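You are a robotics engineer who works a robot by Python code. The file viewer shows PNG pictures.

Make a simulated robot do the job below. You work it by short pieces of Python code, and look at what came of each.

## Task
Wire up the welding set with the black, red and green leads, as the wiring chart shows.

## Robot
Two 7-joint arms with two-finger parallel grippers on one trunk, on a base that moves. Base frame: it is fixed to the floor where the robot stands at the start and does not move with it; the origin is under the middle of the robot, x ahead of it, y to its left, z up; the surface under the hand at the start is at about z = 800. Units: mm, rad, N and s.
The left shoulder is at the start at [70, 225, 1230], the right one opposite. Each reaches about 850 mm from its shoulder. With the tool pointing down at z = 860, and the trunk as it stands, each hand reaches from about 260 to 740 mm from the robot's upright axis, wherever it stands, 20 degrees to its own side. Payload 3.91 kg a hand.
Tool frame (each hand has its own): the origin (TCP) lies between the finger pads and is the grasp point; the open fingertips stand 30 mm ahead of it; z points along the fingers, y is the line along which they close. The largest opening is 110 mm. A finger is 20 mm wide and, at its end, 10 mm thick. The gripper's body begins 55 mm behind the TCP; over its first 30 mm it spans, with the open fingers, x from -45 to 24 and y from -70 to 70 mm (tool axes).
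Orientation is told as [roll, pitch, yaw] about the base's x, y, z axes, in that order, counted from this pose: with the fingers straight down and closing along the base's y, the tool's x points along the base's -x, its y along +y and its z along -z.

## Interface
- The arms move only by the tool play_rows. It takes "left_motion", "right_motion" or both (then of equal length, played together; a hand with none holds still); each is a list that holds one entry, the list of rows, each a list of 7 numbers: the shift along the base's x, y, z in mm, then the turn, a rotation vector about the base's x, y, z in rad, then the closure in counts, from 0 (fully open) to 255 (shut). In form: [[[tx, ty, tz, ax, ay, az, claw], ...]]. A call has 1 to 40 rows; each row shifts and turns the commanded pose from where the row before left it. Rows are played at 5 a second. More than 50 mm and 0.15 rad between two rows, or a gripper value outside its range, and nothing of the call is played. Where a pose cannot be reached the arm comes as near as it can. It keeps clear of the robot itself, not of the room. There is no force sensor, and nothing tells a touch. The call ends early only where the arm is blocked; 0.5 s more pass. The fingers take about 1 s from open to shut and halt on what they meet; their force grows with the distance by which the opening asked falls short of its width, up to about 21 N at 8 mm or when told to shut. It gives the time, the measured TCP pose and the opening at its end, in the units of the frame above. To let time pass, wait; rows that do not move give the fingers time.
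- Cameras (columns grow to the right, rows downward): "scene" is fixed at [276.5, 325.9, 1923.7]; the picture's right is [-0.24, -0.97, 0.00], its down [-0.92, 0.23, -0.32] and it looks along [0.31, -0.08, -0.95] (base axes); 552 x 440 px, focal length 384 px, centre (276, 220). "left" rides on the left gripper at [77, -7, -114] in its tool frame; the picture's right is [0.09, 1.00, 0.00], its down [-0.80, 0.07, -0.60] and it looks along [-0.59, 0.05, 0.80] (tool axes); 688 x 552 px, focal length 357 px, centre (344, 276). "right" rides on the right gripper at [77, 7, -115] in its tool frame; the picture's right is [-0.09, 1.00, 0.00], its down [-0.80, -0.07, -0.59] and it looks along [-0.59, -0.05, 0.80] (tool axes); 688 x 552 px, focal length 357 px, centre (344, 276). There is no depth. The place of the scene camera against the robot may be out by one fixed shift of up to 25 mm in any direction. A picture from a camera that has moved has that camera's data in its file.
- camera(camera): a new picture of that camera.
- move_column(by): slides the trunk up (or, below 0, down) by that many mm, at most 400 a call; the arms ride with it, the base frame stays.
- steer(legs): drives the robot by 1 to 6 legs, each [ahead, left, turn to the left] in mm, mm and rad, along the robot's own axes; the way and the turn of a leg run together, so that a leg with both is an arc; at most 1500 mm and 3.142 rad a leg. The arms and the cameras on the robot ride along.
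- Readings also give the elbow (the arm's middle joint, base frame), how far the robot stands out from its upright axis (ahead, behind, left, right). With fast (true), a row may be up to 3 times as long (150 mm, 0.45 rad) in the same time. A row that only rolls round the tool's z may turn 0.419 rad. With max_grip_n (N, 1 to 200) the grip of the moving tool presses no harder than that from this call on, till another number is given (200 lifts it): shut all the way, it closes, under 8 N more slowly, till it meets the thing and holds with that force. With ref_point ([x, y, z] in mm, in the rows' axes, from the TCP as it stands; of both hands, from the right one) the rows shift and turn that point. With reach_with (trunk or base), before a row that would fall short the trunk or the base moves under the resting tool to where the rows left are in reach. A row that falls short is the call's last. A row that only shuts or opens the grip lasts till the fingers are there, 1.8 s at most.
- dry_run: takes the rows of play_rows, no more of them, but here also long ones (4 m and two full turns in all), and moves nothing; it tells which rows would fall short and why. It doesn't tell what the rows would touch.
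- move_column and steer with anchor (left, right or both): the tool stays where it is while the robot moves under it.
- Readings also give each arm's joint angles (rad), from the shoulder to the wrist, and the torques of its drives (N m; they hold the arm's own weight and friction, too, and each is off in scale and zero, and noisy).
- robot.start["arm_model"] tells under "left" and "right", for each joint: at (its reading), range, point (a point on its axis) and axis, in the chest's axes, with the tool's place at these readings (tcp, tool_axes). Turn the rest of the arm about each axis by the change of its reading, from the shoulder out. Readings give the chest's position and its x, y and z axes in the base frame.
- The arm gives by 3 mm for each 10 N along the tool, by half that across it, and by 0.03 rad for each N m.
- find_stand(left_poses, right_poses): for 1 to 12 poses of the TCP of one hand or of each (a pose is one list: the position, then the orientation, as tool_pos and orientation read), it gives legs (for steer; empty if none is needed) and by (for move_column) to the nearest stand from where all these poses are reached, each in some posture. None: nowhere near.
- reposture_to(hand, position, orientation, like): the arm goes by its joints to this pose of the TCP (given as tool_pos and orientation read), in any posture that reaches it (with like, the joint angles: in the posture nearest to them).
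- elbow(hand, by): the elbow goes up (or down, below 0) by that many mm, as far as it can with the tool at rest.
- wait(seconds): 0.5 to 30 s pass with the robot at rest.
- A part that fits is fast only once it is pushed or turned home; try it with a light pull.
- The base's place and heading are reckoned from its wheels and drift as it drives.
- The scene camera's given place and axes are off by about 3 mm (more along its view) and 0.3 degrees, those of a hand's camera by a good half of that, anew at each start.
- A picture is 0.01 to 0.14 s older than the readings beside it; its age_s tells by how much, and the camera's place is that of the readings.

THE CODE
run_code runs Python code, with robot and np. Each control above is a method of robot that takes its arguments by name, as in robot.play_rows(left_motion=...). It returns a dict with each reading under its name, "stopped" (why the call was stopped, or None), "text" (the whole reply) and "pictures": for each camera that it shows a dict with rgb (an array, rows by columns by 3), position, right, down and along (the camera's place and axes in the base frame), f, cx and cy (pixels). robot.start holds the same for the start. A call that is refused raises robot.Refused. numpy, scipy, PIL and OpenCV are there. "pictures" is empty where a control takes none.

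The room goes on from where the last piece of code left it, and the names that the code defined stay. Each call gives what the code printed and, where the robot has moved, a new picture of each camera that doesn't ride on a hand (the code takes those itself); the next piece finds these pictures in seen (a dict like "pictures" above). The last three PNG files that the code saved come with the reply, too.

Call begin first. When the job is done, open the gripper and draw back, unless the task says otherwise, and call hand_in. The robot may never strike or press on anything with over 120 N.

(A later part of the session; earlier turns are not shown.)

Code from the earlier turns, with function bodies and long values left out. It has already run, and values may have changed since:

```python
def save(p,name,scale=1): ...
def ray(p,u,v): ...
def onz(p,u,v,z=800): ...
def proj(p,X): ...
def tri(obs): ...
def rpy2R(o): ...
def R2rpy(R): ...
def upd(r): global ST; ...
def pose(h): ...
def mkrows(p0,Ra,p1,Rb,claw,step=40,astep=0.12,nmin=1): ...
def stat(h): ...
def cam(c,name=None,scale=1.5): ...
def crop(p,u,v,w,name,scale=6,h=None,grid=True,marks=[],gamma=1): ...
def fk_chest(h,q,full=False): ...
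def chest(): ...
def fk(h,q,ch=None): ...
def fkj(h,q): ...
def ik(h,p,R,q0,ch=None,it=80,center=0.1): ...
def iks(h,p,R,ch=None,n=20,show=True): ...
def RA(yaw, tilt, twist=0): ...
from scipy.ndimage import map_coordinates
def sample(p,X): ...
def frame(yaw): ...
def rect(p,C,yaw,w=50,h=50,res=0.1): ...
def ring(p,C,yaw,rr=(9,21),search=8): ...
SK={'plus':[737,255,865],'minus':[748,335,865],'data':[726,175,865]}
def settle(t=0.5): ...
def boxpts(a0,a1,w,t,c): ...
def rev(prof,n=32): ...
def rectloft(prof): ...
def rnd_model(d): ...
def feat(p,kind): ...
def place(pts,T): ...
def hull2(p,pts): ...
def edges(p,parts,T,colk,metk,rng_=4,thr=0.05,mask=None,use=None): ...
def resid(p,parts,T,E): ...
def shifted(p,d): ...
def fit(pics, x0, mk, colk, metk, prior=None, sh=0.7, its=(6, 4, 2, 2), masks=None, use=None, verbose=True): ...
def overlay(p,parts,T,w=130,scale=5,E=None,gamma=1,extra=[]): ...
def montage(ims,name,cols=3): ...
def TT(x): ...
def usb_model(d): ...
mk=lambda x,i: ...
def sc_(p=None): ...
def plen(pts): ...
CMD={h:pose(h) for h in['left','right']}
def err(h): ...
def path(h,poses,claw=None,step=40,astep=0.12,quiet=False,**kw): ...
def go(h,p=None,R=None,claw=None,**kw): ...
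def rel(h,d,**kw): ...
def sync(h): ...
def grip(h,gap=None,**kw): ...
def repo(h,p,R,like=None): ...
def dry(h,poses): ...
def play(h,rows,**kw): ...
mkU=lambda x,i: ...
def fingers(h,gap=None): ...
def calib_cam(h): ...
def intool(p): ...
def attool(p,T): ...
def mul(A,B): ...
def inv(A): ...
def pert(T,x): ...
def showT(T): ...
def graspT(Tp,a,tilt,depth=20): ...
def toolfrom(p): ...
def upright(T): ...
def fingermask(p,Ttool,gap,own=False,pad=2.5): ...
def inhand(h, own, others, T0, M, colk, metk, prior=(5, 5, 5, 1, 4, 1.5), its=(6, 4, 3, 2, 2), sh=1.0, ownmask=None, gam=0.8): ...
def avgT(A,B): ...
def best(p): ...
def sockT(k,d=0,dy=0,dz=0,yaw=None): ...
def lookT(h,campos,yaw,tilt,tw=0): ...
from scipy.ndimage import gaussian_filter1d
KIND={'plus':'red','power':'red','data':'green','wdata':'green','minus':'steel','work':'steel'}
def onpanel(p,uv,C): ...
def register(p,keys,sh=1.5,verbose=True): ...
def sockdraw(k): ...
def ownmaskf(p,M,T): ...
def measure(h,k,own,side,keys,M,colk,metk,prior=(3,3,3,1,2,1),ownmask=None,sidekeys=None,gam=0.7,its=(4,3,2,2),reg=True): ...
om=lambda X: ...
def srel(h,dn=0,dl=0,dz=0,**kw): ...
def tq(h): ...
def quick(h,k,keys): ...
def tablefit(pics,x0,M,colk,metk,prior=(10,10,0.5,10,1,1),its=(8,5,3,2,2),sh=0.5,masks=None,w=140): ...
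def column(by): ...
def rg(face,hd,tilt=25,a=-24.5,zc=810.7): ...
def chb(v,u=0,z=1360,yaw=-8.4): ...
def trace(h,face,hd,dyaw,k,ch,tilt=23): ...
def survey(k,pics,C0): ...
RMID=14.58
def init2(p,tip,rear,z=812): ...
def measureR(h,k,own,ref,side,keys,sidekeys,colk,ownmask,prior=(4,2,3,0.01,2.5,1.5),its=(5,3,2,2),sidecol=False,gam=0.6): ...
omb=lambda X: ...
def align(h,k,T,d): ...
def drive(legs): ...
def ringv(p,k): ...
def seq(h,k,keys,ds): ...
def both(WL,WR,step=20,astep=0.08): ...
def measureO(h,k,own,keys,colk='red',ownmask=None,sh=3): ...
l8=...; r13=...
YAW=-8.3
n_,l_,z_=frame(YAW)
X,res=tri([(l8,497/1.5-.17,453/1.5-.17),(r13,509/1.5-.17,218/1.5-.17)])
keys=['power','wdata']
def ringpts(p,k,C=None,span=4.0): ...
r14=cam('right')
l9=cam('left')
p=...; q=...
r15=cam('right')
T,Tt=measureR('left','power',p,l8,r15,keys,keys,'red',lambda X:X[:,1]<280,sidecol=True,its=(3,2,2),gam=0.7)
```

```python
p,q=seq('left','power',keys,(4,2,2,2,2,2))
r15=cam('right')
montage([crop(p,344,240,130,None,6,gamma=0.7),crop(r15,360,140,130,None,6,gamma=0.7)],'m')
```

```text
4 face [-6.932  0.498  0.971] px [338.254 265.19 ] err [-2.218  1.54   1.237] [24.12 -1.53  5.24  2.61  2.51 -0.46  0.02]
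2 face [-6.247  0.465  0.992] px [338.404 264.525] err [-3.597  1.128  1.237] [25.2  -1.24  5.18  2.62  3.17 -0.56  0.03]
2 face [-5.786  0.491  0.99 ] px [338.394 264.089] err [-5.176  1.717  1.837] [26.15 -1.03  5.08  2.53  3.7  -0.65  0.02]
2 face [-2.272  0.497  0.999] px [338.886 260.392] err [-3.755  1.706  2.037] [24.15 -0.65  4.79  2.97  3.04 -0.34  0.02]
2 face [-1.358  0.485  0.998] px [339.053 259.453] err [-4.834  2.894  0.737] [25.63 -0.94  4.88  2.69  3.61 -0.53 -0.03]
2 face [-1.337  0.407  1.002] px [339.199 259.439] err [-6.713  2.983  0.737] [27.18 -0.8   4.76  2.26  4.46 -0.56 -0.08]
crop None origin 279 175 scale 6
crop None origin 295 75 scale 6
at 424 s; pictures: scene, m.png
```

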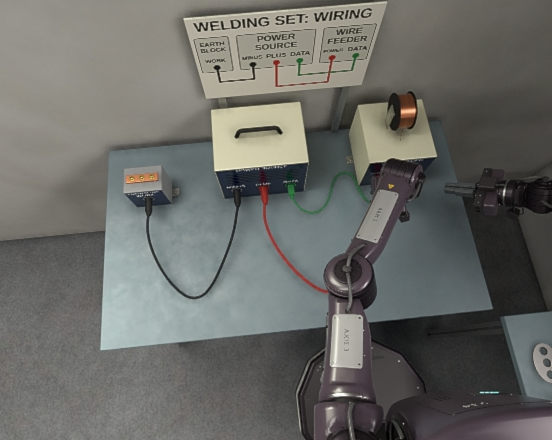

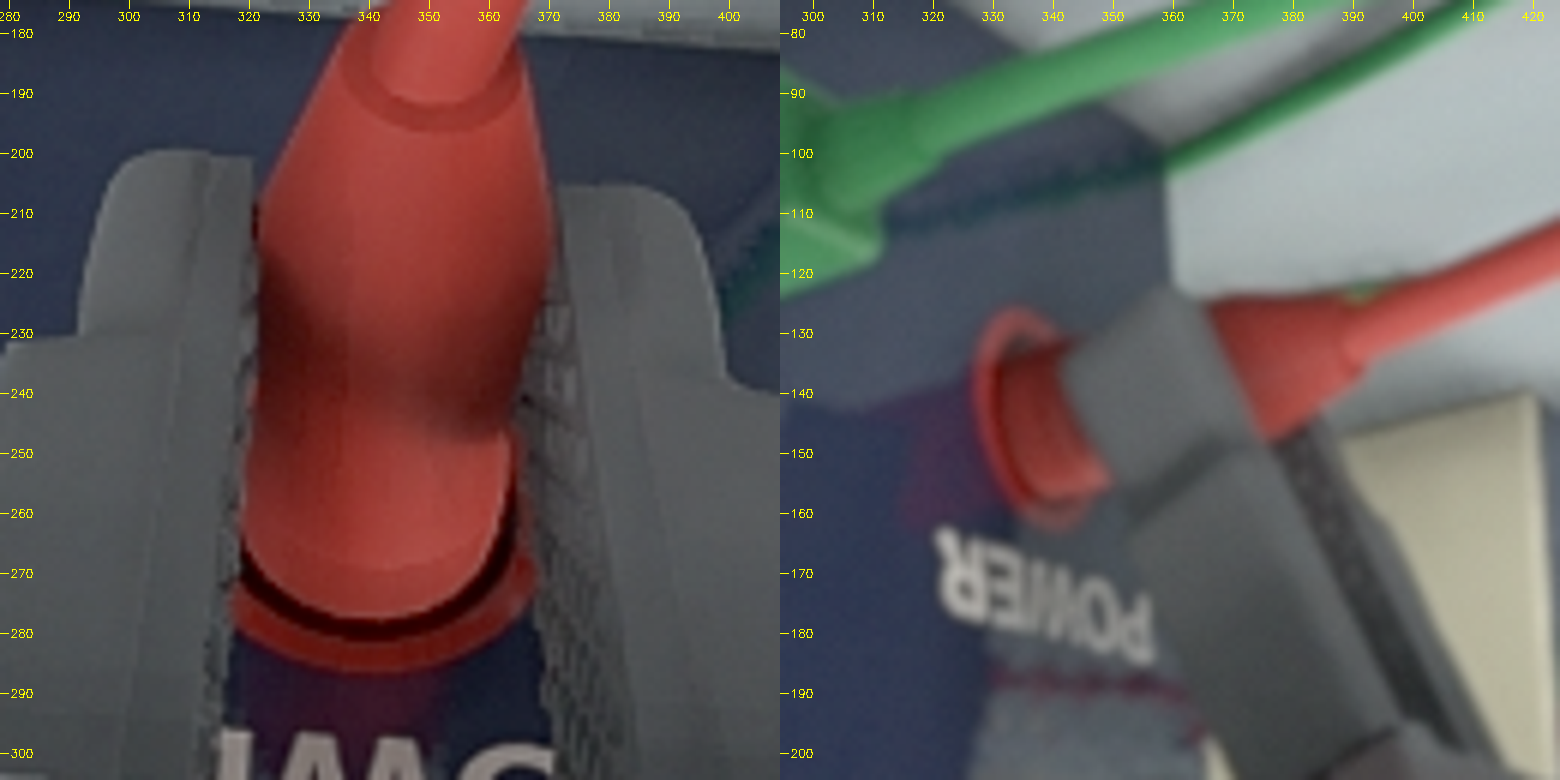

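```python
p,q=seq('left','power',keys,(-4,-2,-2,5,-3))
grip('left',40)
go('left',CMD['left'][0]-60*CMD['left'][1][:,2],claw=100,step=15);settle()
l10=cam('left');save({'rgb':l10['rgb'][::-1,::-1]},'l10.png',1.5)
r16=cam('right');crop(r16,320,135,180,'c',6,h=110,gamma=0.7)
```

```text
-4 face [-1.424  0.382  1.024] px [339.238 259.493] err [-2.855  2.506  0.637] [25.11 -0.19  4.8   2.98  3.15 -0.51 -0.01]
-2 face [-1.138  0.342  0.901] px [339.344 259.37 ] err [-0.876  2.117  0.437] [23.21 -1.87  4.79  3.87  2.13 -0.11  0.04]
-2 face [-1.478  0.399  0.941] px [339.198 259.638] err [1.003 1.828 0.337] [20.95 -3.16  4.77  4.71  1.19  0.21  0.06]
5 face [-1.451  0.436  0.943] px [339.123 259.628] err [-3.845  2.65   0.537] [24.83 -1.38  4.84  2.67  2.95 -0.4  -0.03]
-3 face [-1.651  0.468  0.898] px [339.035 259.906] err [-0.976  2.217  0.337] [21.76 -1.88  4.32  3.12  1.4  -0.1   0.05]
left gap 40.1
left pos [625.0, -70.0, 938.7] ori [0.007, -0.414, -0.147] gap 67.2 q [1.285, -0.007, -1.288, 0.874, -1.244, -0.693, 2.229] elb [376.5, 206.9, 1178.6] t 433.4
  err [-0.484  1.687  0.92 ] [ 0.333 -0.256 -0.022]
crop c origin 230 80 scale 6
at 434 s; pictures: scene, l10.png, c.png
```

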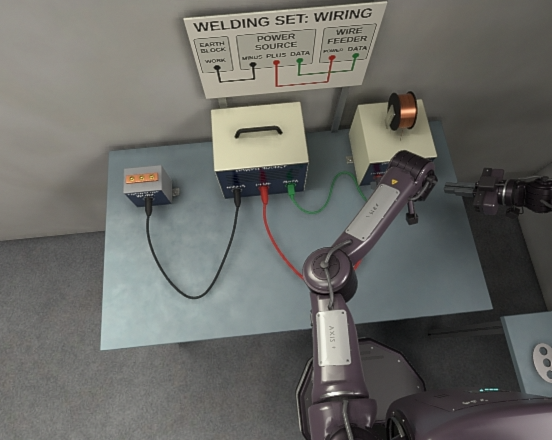

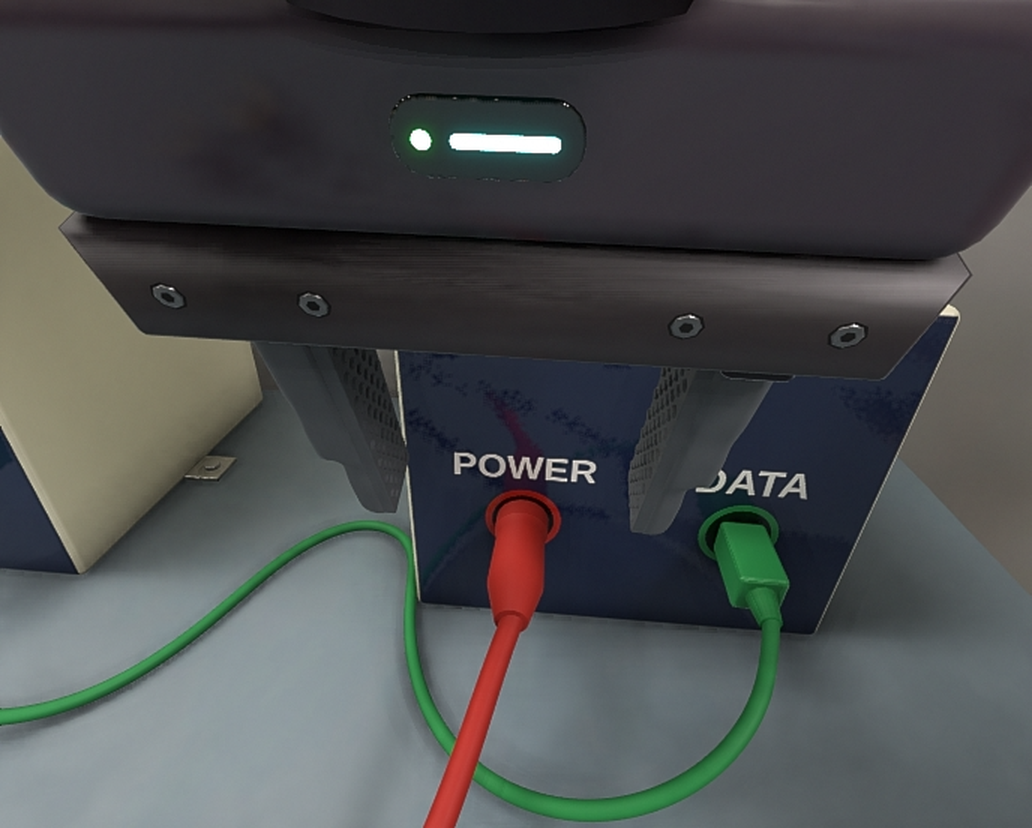

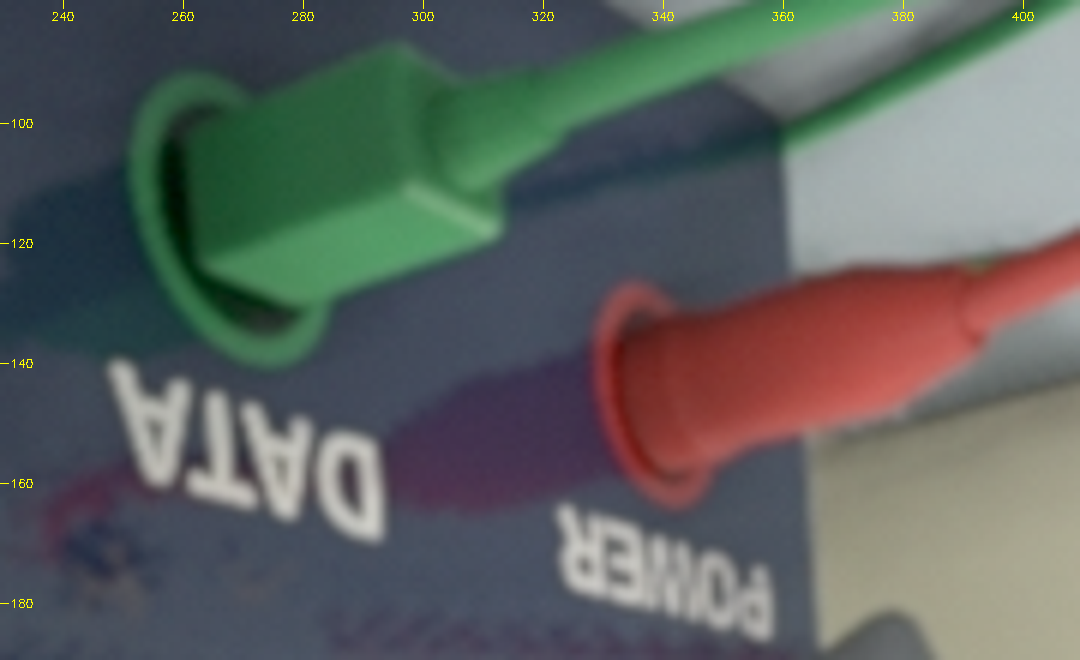

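```python
W=[([570,20,1000],RA(-8,24)),([600,200,1000],RA(-8,24)),([640,275,965],RA(-8,20))]
r=dry('left',W)
if 'every row' in r['text']:
    path('left',W,claw=0);settle()
    l11=cam('left');save({'rgb':l11['rgb'][::-1,::-1]},'l11.png',1.5)
W=[([470,-290,1100],RA(25,35))]
r=dry('right',W)
if 'every row' in r['text']: path('right',W,claw=0)
W=[([580,400,1080],RA(-8,24)),([440,660,1120],RA(0,24))]
r=dry('left',W)
if 'every row' in r['text']: path('left',W,claw=0)
settle(3)
l12=cam('left');save({'rgb':l12['rgb'][::-1,::-1]},'l12.png',1.5)
save(sc_(),'sc.png',2.5)
```

```text
every row is in reach
left pos [639.4, 276.8, 967.6] ori [0.0, -0.354, -0.139] gap 110.0 q [1.588, 0.935, -1.721, 1.491, -1.127, -0.168, 2.108] elb [321.6, 469.0, 1256.6] t 438.9
  err [-0.6  1.8  2.6] [-0.039 -0.28   0.036]
every row is in reach
right pos [470.3, -287.8, 1100.8] ori [0.001, -0.616, 0.434] gap 109.9 q [1.143, 1.29, -0.866, 1.997, -1.267, -0.04, 1.646] elb [82.4, -473.4, 1232.6] t 441.4
  err [0.3 2.2 0.8] [ 0.167 -0.247 -0.101]
every row is in reach
left pos [440.0, 661.9, 1120.0] ori [0.005, -0.42, -0.002] gap 110.0 q [1.447, 1.864, -1.148, 1.468, -1.464, 0.099, 1.347] elb [69.7, 567.1, 1278.2] t 445.2
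  err [ 0.   1.9 -0. ] [ 0.262 -0.064  0.002]
at 448 s; pictures: scene, l11.png, l12.png, sc.png
```

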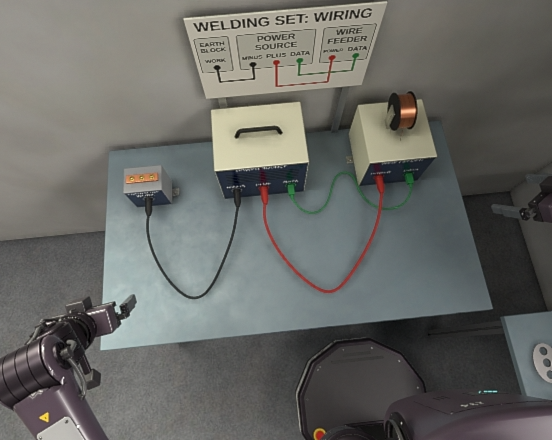

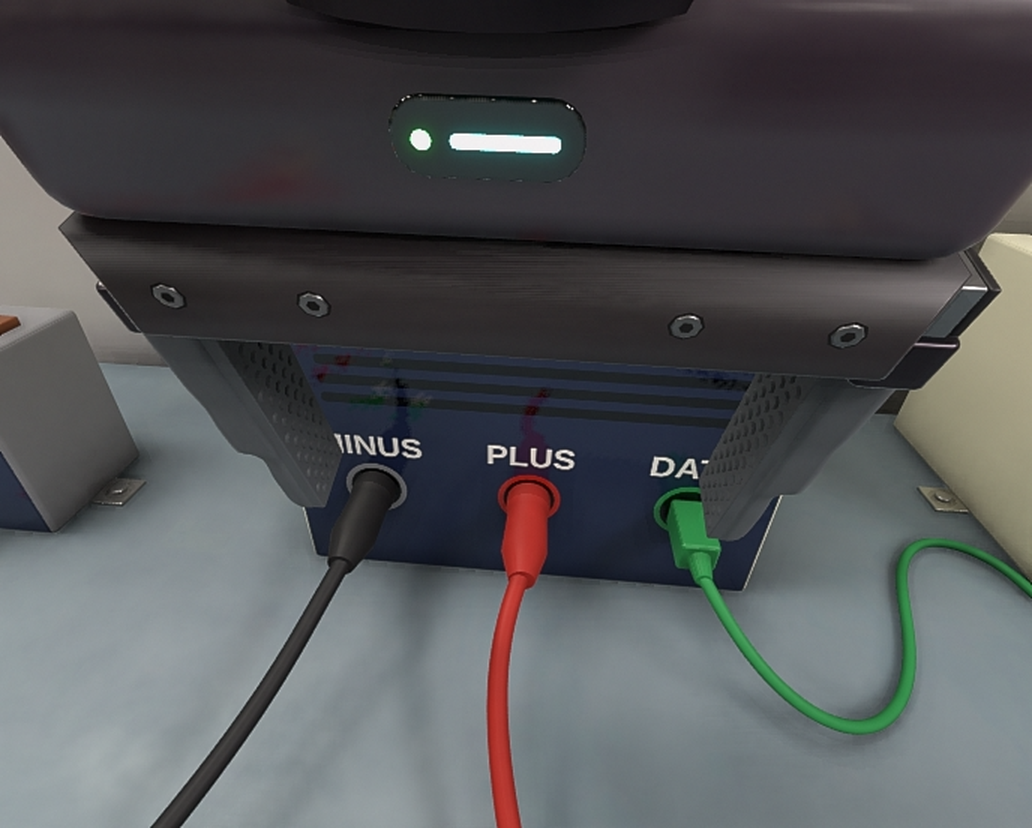

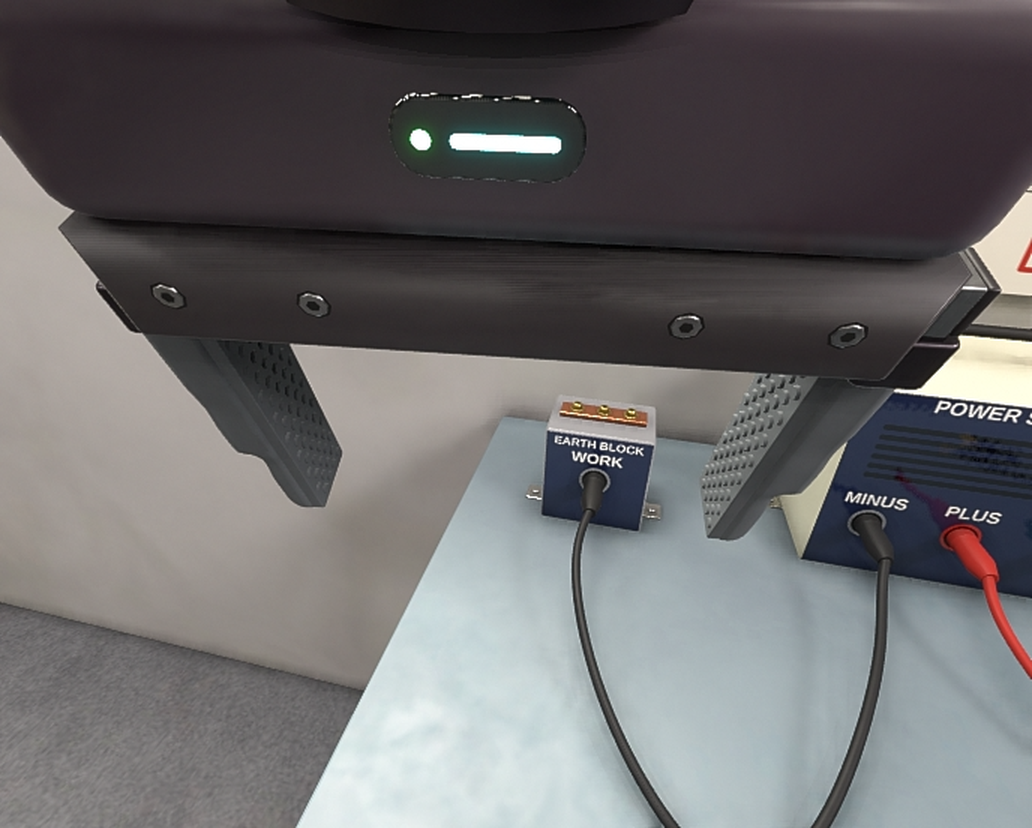

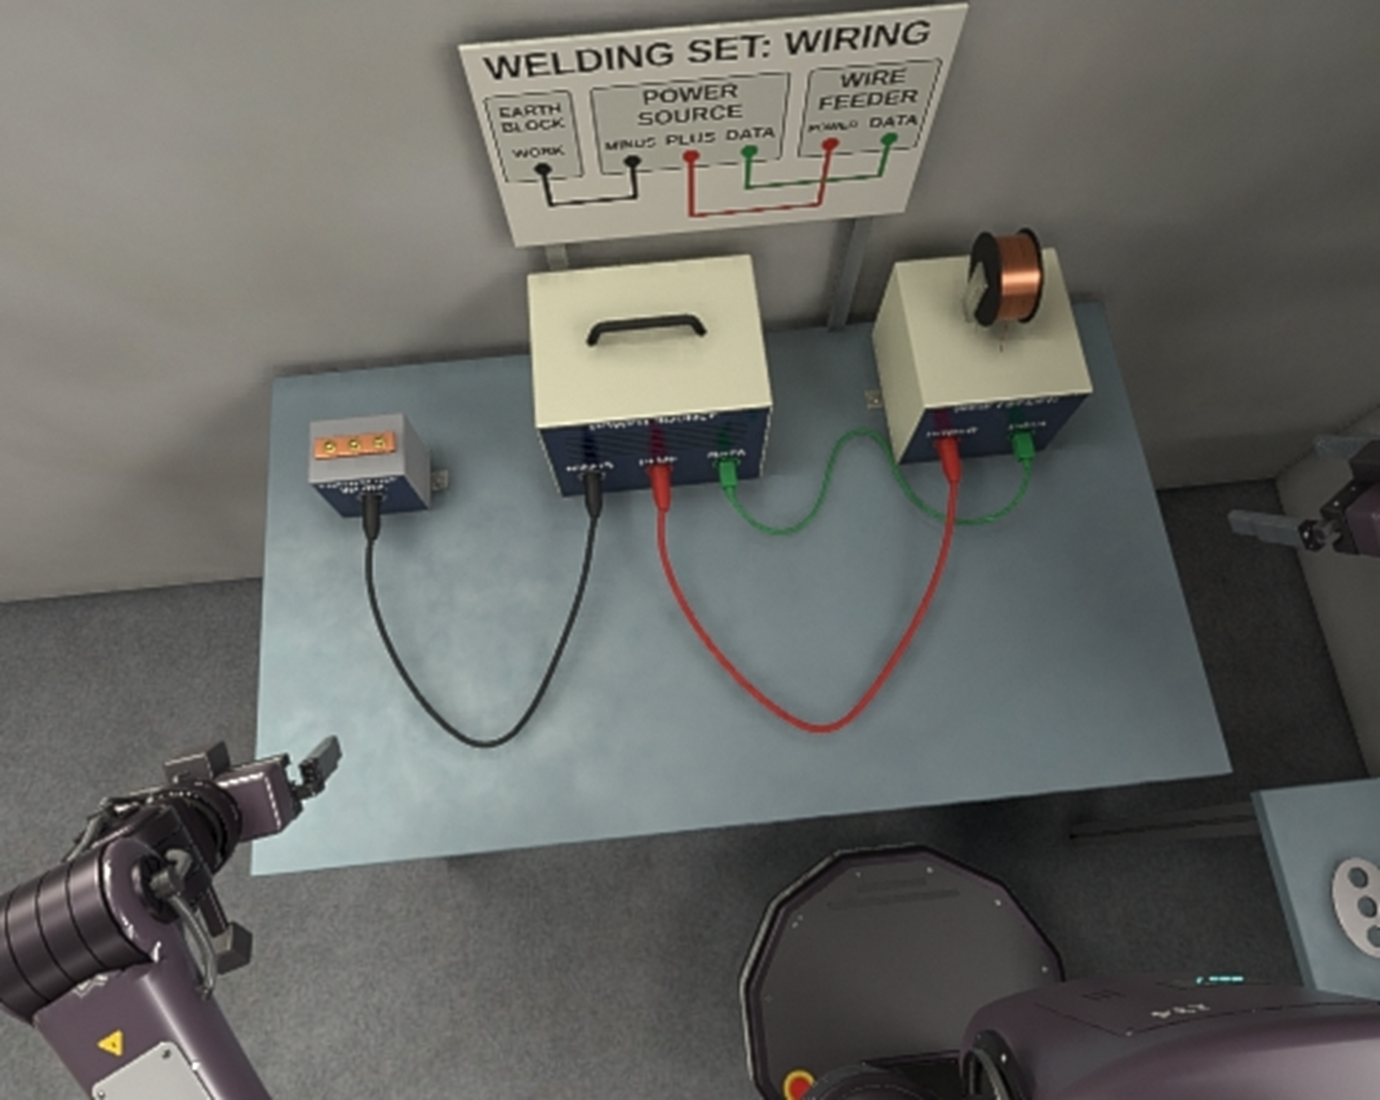

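Request:
hand_in()

```text
Handed in.
```

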